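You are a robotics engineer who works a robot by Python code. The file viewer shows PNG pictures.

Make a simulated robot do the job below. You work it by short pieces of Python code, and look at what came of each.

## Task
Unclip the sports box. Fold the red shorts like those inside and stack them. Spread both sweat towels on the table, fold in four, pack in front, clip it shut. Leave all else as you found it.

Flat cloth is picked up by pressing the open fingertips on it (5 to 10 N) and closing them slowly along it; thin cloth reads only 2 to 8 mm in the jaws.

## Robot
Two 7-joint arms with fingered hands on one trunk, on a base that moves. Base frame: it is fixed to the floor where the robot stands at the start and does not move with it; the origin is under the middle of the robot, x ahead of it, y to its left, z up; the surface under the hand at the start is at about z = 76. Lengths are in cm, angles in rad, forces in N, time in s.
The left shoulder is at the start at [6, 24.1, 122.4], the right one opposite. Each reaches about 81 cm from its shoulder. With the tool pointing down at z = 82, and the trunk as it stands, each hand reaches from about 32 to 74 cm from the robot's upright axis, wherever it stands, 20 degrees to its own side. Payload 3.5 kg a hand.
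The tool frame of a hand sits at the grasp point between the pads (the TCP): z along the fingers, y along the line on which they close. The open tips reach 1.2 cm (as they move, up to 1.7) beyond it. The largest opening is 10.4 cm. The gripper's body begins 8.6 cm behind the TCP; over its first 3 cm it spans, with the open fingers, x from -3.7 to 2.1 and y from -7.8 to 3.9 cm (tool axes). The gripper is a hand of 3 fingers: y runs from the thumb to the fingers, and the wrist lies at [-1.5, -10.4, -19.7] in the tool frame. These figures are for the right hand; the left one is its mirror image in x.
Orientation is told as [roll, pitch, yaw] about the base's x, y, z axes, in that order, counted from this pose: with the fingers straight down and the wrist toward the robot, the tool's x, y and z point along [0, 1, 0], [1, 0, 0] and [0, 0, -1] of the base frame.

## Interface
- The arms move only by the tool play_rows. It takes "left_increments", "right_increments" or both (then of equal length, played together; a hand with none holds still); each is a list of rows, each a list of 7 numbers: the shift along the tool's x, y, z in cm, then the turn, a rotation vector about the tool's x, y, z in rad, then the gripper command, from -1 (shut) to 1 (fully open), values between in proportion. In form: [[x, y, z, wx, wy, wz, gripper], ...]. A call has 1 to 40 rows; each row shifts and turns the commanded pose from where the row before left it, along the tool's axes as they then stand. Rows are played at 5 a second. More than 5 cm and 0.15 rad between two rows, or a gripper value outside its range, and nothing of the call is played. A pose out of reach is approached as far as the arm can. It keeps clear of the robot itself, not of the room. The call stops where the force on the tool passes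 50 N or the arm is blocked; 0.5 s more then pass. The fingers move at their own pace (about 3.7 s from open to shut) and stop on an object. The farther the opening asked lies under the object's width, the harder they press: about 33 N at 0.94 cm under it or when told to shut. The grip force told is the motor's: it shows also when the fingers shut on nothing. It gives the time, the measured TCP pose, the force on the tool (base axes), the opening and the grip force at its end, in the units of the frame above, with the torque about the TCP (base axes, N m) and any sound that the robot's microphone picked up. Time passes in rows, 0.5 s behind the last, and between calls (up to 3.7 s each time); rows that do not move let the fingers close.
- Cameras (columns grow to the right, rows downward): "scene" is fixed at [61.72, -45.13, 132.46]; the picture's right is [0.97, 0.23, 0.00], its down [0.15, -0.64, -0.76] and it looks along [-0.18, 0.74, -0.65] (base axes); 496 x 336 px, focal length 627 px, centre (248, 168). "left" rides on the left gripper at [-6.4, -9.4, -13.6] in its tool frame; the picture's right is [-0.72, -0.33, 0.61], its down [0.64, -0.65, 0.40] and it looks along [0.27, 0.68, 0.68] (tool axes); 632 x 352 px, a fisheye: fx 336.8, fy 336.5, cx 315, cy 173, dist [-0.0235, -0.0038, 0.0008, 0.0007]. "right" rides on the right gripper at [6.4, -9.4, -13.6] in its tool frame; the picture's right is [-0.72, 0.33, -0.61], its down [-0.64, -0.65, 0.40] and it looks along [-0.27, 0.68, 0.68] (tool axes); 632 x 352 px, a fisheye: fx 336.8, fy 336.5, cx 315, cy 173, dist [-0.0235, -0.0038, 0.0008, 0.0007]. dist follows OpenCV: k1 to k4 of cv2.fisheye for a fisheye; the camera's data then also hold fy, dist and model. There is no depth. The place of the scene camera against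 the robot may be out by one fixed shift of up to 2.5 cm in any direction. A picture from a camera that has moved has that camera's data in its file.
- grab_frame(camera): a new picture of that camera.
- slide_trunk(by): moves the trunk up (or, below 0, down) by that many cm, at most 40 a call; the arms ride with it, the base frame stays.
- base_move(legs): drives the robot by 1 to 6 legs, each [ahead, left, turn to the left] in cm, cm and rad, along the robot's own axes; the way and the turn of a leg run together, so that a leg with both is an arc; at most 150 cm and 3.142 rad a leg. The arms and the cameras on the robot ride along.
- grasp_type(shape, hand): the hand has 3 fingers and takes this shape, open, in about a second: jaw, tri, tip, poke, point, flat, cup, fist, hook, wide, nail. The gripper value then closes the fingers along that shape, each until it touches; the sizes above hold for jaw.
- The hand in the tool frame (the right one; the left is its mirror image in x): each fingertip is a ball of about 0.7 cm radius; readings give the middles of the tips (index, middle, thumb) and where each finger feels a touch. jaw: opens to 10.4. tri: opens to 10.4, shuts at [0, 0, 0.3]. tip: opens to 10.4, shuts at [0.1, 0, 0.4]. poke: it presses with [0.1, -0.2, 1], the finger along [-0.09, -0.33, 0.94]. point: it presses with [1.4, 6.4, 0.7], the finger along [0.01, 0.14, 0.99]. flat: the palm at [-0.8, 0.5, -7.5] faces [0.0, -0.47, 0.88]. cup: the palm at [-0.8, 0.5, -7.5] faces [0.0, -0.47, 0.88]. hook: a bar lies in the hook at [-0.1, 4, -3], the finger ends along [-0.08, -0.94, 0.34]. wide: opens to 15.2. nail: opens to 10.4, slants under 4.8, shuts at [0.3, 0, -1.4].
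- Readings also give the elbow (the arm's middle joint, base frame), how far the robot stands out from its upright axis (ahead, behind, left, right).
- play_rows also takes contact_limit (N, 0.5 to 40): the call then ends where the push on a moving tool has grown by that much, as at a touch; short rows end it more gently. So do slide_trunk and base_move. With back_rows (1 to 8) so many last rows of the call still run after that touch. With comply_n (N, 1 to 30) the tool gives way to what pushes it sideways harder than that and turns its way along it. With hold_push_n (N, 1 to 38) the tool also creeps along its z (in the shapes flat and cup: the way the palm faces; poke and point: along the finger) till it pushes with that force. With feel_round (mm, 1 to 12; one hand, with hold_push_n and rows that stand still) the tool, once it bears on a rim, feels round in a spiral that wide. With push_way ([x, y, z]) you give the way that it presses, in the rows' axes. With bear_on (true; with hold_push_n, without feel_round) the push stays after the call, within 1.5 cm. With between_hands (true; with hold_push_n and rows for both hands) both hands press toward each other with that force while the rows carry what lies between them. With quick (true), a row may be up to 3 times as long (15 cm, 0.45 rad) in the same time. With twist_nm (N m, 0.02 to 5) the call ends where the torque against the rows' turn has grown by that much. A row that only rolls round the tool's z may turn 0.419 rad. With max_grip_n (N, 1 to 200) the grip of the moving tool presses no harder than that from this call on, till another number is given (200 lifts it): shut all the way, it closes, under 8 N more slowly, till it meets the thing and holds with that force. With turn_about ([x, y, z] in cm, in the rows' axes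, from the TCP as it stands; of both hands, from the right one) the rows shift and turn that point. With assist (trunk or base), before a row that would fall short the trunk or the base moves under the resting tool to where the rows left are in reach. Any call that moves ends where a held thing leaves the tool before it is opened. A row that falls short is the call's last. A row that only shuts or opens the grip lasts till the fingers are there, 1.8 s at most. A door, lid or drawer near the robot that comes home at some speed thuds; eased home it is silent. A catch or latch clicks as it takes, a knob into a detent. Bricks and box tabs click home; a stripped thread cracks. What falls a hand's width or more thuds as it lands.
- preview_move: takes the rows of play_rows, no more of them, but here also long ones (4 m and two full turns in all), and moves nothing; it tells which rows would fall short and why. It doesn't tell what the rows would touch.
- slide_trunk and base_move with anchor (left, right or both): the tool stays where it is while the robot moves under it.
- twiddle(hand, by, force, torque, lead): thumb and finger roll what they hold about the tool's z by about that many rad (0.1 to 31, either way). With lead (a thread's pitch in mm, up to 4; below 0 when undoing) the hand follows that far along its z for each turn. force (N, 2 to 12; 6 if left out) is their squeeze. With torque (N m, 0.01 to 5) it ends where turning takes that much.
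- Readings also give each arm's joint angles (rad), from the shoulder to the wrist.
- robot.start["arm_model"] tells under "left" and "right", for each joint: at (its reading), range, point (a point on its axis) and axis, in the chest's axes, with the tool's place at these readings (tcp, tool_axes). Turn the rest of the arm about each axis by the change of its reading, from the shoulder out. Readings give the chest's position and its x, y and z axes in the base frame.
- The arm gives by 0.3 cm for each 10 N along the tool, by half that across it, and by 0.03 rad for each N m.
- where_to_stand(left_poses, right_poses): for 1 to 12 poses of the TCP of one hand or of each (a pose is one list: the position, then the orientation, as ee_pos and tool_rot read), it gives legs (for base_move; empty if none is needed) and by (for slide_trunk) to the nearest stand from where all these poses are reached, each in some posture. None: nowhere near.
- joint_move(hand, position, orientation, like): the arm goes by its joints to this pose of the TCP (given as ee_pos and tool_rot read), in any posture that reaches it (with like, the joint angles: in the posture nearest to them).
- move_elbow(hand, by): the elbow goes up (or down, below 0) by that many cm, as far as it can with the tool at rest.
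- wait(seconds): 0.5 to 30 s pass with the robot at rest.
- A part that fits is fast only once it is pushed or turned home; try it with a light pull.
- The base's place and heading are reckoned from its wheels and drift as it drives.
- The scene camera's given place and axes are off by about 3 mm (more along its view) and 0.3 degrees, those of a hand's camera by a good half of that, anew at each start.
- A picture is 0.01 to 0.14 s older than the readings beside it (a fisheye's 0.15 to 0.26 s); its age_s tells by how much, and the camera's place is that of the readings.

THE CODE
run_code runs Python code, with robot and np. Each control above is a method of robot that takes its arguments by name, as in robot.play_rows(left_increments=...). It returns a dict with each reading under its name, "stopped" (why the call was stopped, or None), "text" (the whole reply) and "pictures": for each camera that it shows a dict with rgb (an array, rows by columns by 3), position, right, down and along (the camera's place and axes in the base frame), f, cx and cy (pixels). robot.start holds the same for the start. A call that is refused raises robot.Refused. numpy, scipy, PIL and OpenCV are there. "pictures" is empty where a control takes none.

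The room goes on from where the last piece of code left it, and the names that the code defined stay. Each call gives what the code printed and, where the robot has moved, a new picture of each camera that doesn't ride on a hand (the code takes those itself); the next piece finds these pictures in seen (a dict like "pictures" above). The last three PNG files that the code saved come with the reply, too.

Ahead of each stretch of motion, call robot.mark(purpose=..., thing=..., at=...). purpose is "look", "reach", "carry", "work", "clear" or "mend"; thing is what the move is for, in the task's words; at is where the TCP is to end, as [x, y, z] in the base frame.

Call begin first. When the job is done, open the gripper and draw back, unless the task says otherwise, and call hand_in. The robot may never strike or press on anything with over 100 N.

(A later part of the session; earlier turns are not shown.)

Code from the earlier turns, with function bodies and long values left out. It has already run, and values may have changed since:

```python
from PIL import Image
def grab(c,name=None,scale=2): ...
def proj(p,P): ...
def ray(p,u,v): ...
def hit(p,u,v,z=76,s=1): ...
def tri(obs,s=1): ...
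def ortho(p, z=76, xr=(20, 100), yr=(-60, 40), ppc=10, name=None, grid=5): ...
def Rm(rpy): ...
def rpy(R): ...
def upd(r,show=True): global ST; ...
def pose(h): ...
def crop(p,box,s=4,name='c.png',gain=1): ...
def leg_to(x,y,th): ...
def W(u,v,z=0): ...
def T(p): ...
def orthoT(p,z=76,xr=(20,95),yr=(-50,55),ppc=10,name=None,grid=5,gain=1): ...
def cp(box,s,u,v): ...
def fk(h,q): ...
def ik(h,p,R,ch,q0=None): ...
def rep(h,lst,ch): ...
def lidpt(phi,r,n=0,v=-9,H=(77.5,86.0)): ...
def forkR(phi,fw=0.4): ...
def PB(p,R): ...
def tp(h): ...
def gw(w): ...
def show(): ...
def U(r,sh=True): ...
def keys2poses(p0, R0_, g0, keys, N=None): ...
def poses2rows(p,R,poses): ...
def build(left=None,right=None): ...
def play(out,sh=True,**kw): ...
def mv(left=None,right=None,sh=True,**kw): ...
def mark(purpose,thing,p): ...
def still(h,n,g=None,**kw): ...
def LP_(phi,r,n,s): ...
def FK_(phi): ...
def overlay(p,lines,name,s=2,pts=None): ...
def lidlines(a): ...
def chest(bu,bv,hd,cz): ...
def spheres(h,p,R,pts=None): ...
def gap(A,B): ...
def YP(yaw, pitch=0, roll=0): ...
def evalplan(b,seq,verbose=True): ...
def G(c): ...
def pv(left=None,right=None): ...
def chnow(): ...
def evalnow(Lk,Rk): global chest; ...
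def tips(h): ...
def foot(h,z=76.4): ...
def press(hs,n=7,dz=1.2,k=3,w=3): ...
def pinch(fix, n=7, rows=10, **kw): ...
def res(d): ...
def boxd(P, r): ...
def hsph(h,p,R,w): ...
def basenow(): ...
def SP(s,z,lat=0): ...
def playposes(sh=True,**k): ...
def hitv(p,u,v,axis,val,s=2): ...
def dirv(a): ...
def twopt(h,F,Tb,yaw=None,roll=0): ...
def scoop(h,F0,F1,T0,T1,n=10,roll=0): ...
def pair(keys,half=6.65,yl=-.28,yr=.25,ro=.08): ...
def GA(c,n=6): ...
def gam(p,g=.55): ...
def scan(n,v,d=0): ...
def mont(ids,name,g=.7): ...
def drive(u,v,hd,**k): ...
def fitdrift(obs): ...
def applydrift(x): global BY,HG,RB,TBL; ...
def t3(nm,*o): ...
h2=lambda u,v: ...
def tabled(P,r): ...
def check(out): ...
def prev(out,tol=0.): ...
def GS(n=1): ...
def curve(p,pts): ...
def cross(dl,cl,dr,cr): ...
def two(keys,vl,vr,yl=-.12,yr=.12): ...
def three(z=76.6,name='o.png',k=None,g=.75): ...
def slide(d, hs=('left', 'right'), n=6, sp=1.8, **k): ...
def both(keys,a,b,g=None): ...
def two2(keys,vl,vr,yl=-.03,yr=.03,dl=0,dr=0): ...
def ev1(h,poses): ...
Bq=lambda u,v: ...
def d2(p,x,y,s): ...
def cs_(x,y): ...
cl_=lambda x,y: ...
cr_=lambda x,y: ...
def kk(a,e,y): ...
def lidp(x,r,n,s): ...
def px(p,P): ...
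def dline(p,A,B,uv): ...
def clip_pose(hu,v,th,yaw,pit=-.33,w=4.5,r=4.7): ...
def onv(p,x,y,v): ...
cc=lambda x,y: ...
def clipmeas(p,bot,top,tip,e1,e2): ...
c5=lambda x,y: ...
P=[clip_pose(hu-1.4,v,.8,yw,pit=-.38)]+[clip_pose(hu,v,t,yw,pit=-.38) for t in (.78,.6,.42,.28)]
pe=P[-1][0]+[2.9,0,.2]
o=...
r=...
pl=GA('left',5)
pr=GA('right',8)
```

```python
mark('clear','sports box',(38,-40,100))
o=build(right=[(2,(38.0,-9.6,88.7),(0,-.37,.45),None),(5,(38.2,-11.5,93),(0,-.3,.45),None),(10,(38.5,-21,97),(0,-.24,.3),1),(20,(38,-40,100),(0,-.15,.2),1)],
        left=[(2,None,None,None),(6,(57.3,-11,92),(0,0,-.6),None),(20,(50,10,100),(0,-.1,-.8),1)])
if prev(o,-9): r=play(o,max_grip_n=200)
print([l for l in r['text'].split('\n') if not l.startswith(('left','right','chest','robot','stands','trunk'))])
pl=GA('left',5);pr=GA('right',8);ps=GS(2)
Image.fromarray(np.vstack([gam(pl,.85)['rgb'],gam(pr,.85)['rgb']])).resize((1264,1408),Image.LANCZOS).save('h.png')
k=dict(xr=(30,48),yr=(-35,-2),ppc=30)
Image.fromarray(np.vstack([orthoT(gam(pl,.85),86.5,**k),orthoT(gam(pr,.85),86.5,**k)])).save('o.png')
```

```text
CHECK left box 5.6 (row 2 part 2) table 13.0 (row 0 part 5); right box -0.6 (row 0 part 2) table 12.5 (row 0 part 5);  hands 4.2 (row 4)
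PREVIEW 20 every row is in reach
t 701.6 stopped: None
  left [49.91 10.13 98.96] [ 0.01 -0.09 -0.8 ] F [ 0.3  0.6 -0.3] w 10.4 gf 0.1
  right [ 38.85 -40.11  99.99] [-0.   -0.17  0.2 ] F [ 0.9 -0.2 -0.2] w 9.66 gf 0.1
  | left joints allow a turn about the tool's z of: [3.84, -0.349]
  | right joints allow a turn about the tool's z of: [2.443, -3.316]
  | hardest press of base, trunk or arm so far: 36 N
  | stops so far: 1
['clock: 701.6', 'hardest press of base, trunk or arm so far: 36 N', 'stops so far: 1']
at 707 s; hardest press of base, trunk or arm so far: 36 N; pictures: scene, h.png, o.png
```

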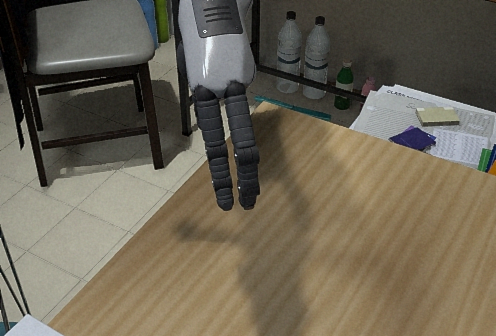

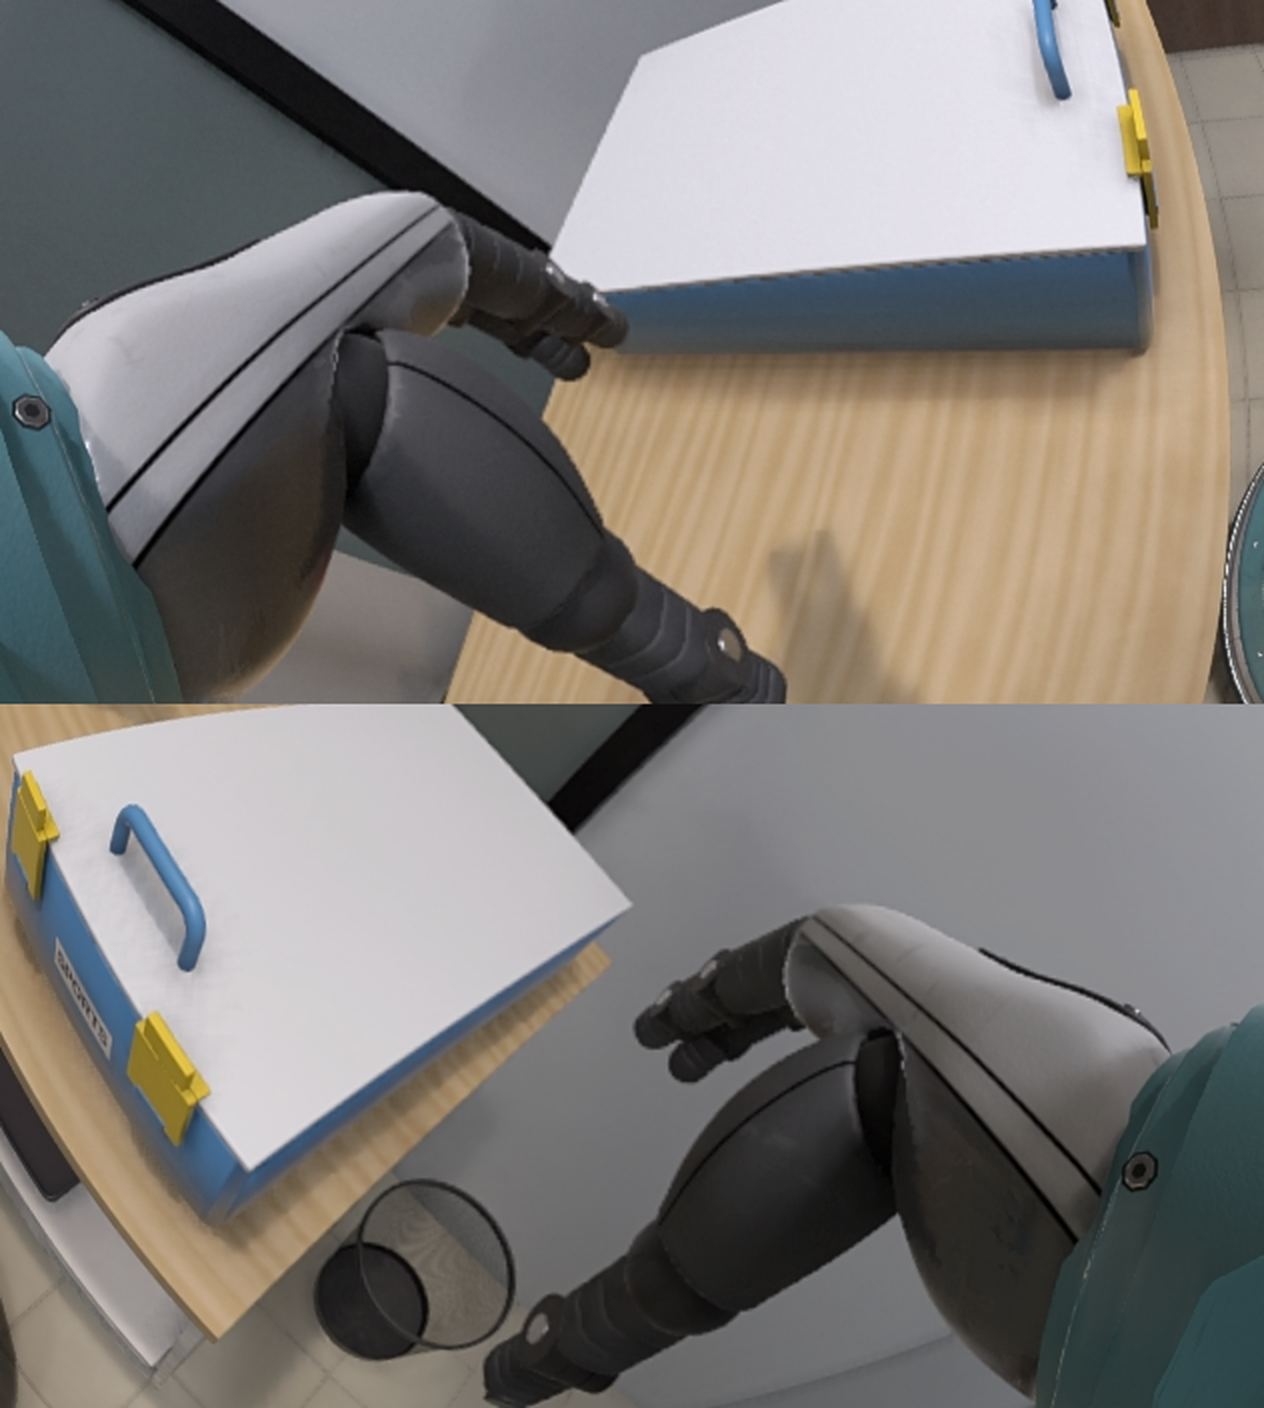

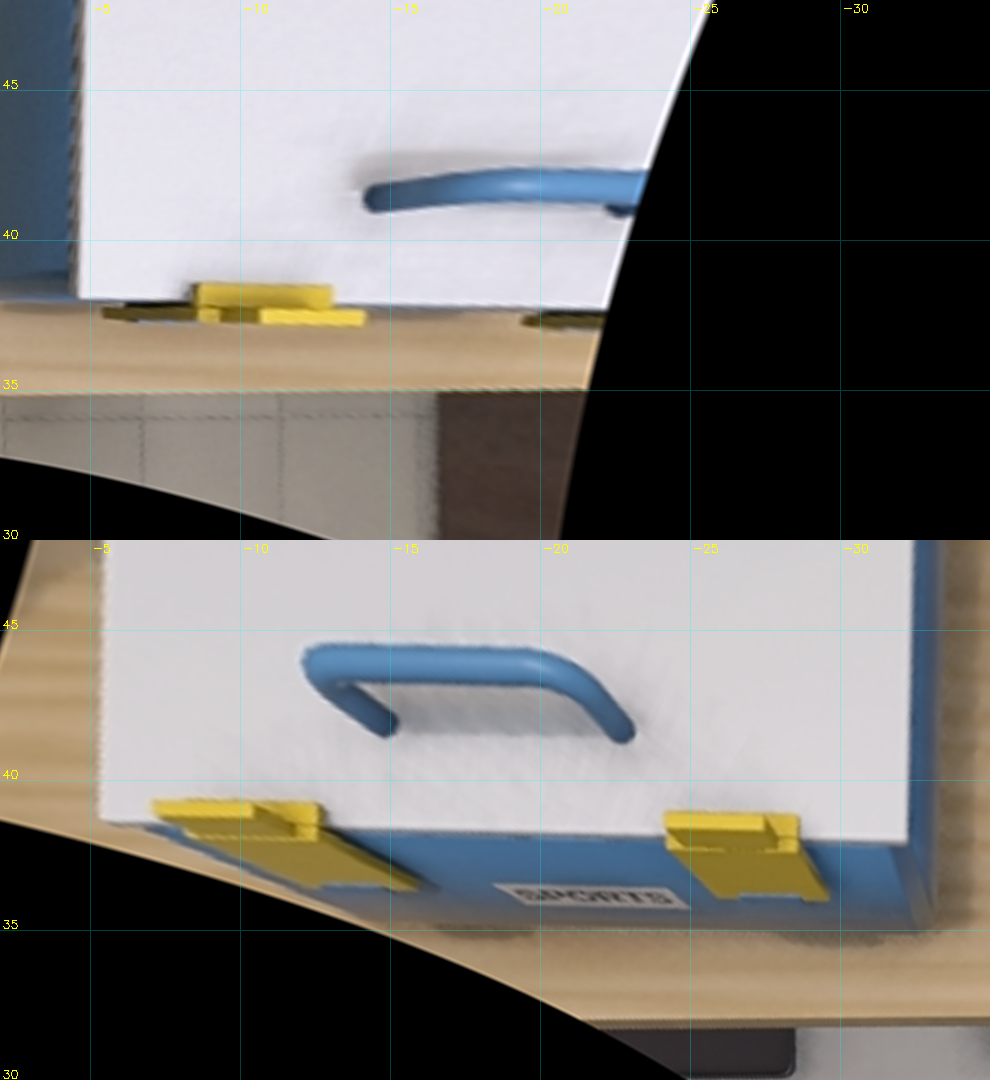

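Request:
hand_in()

```text
Handed in.
```

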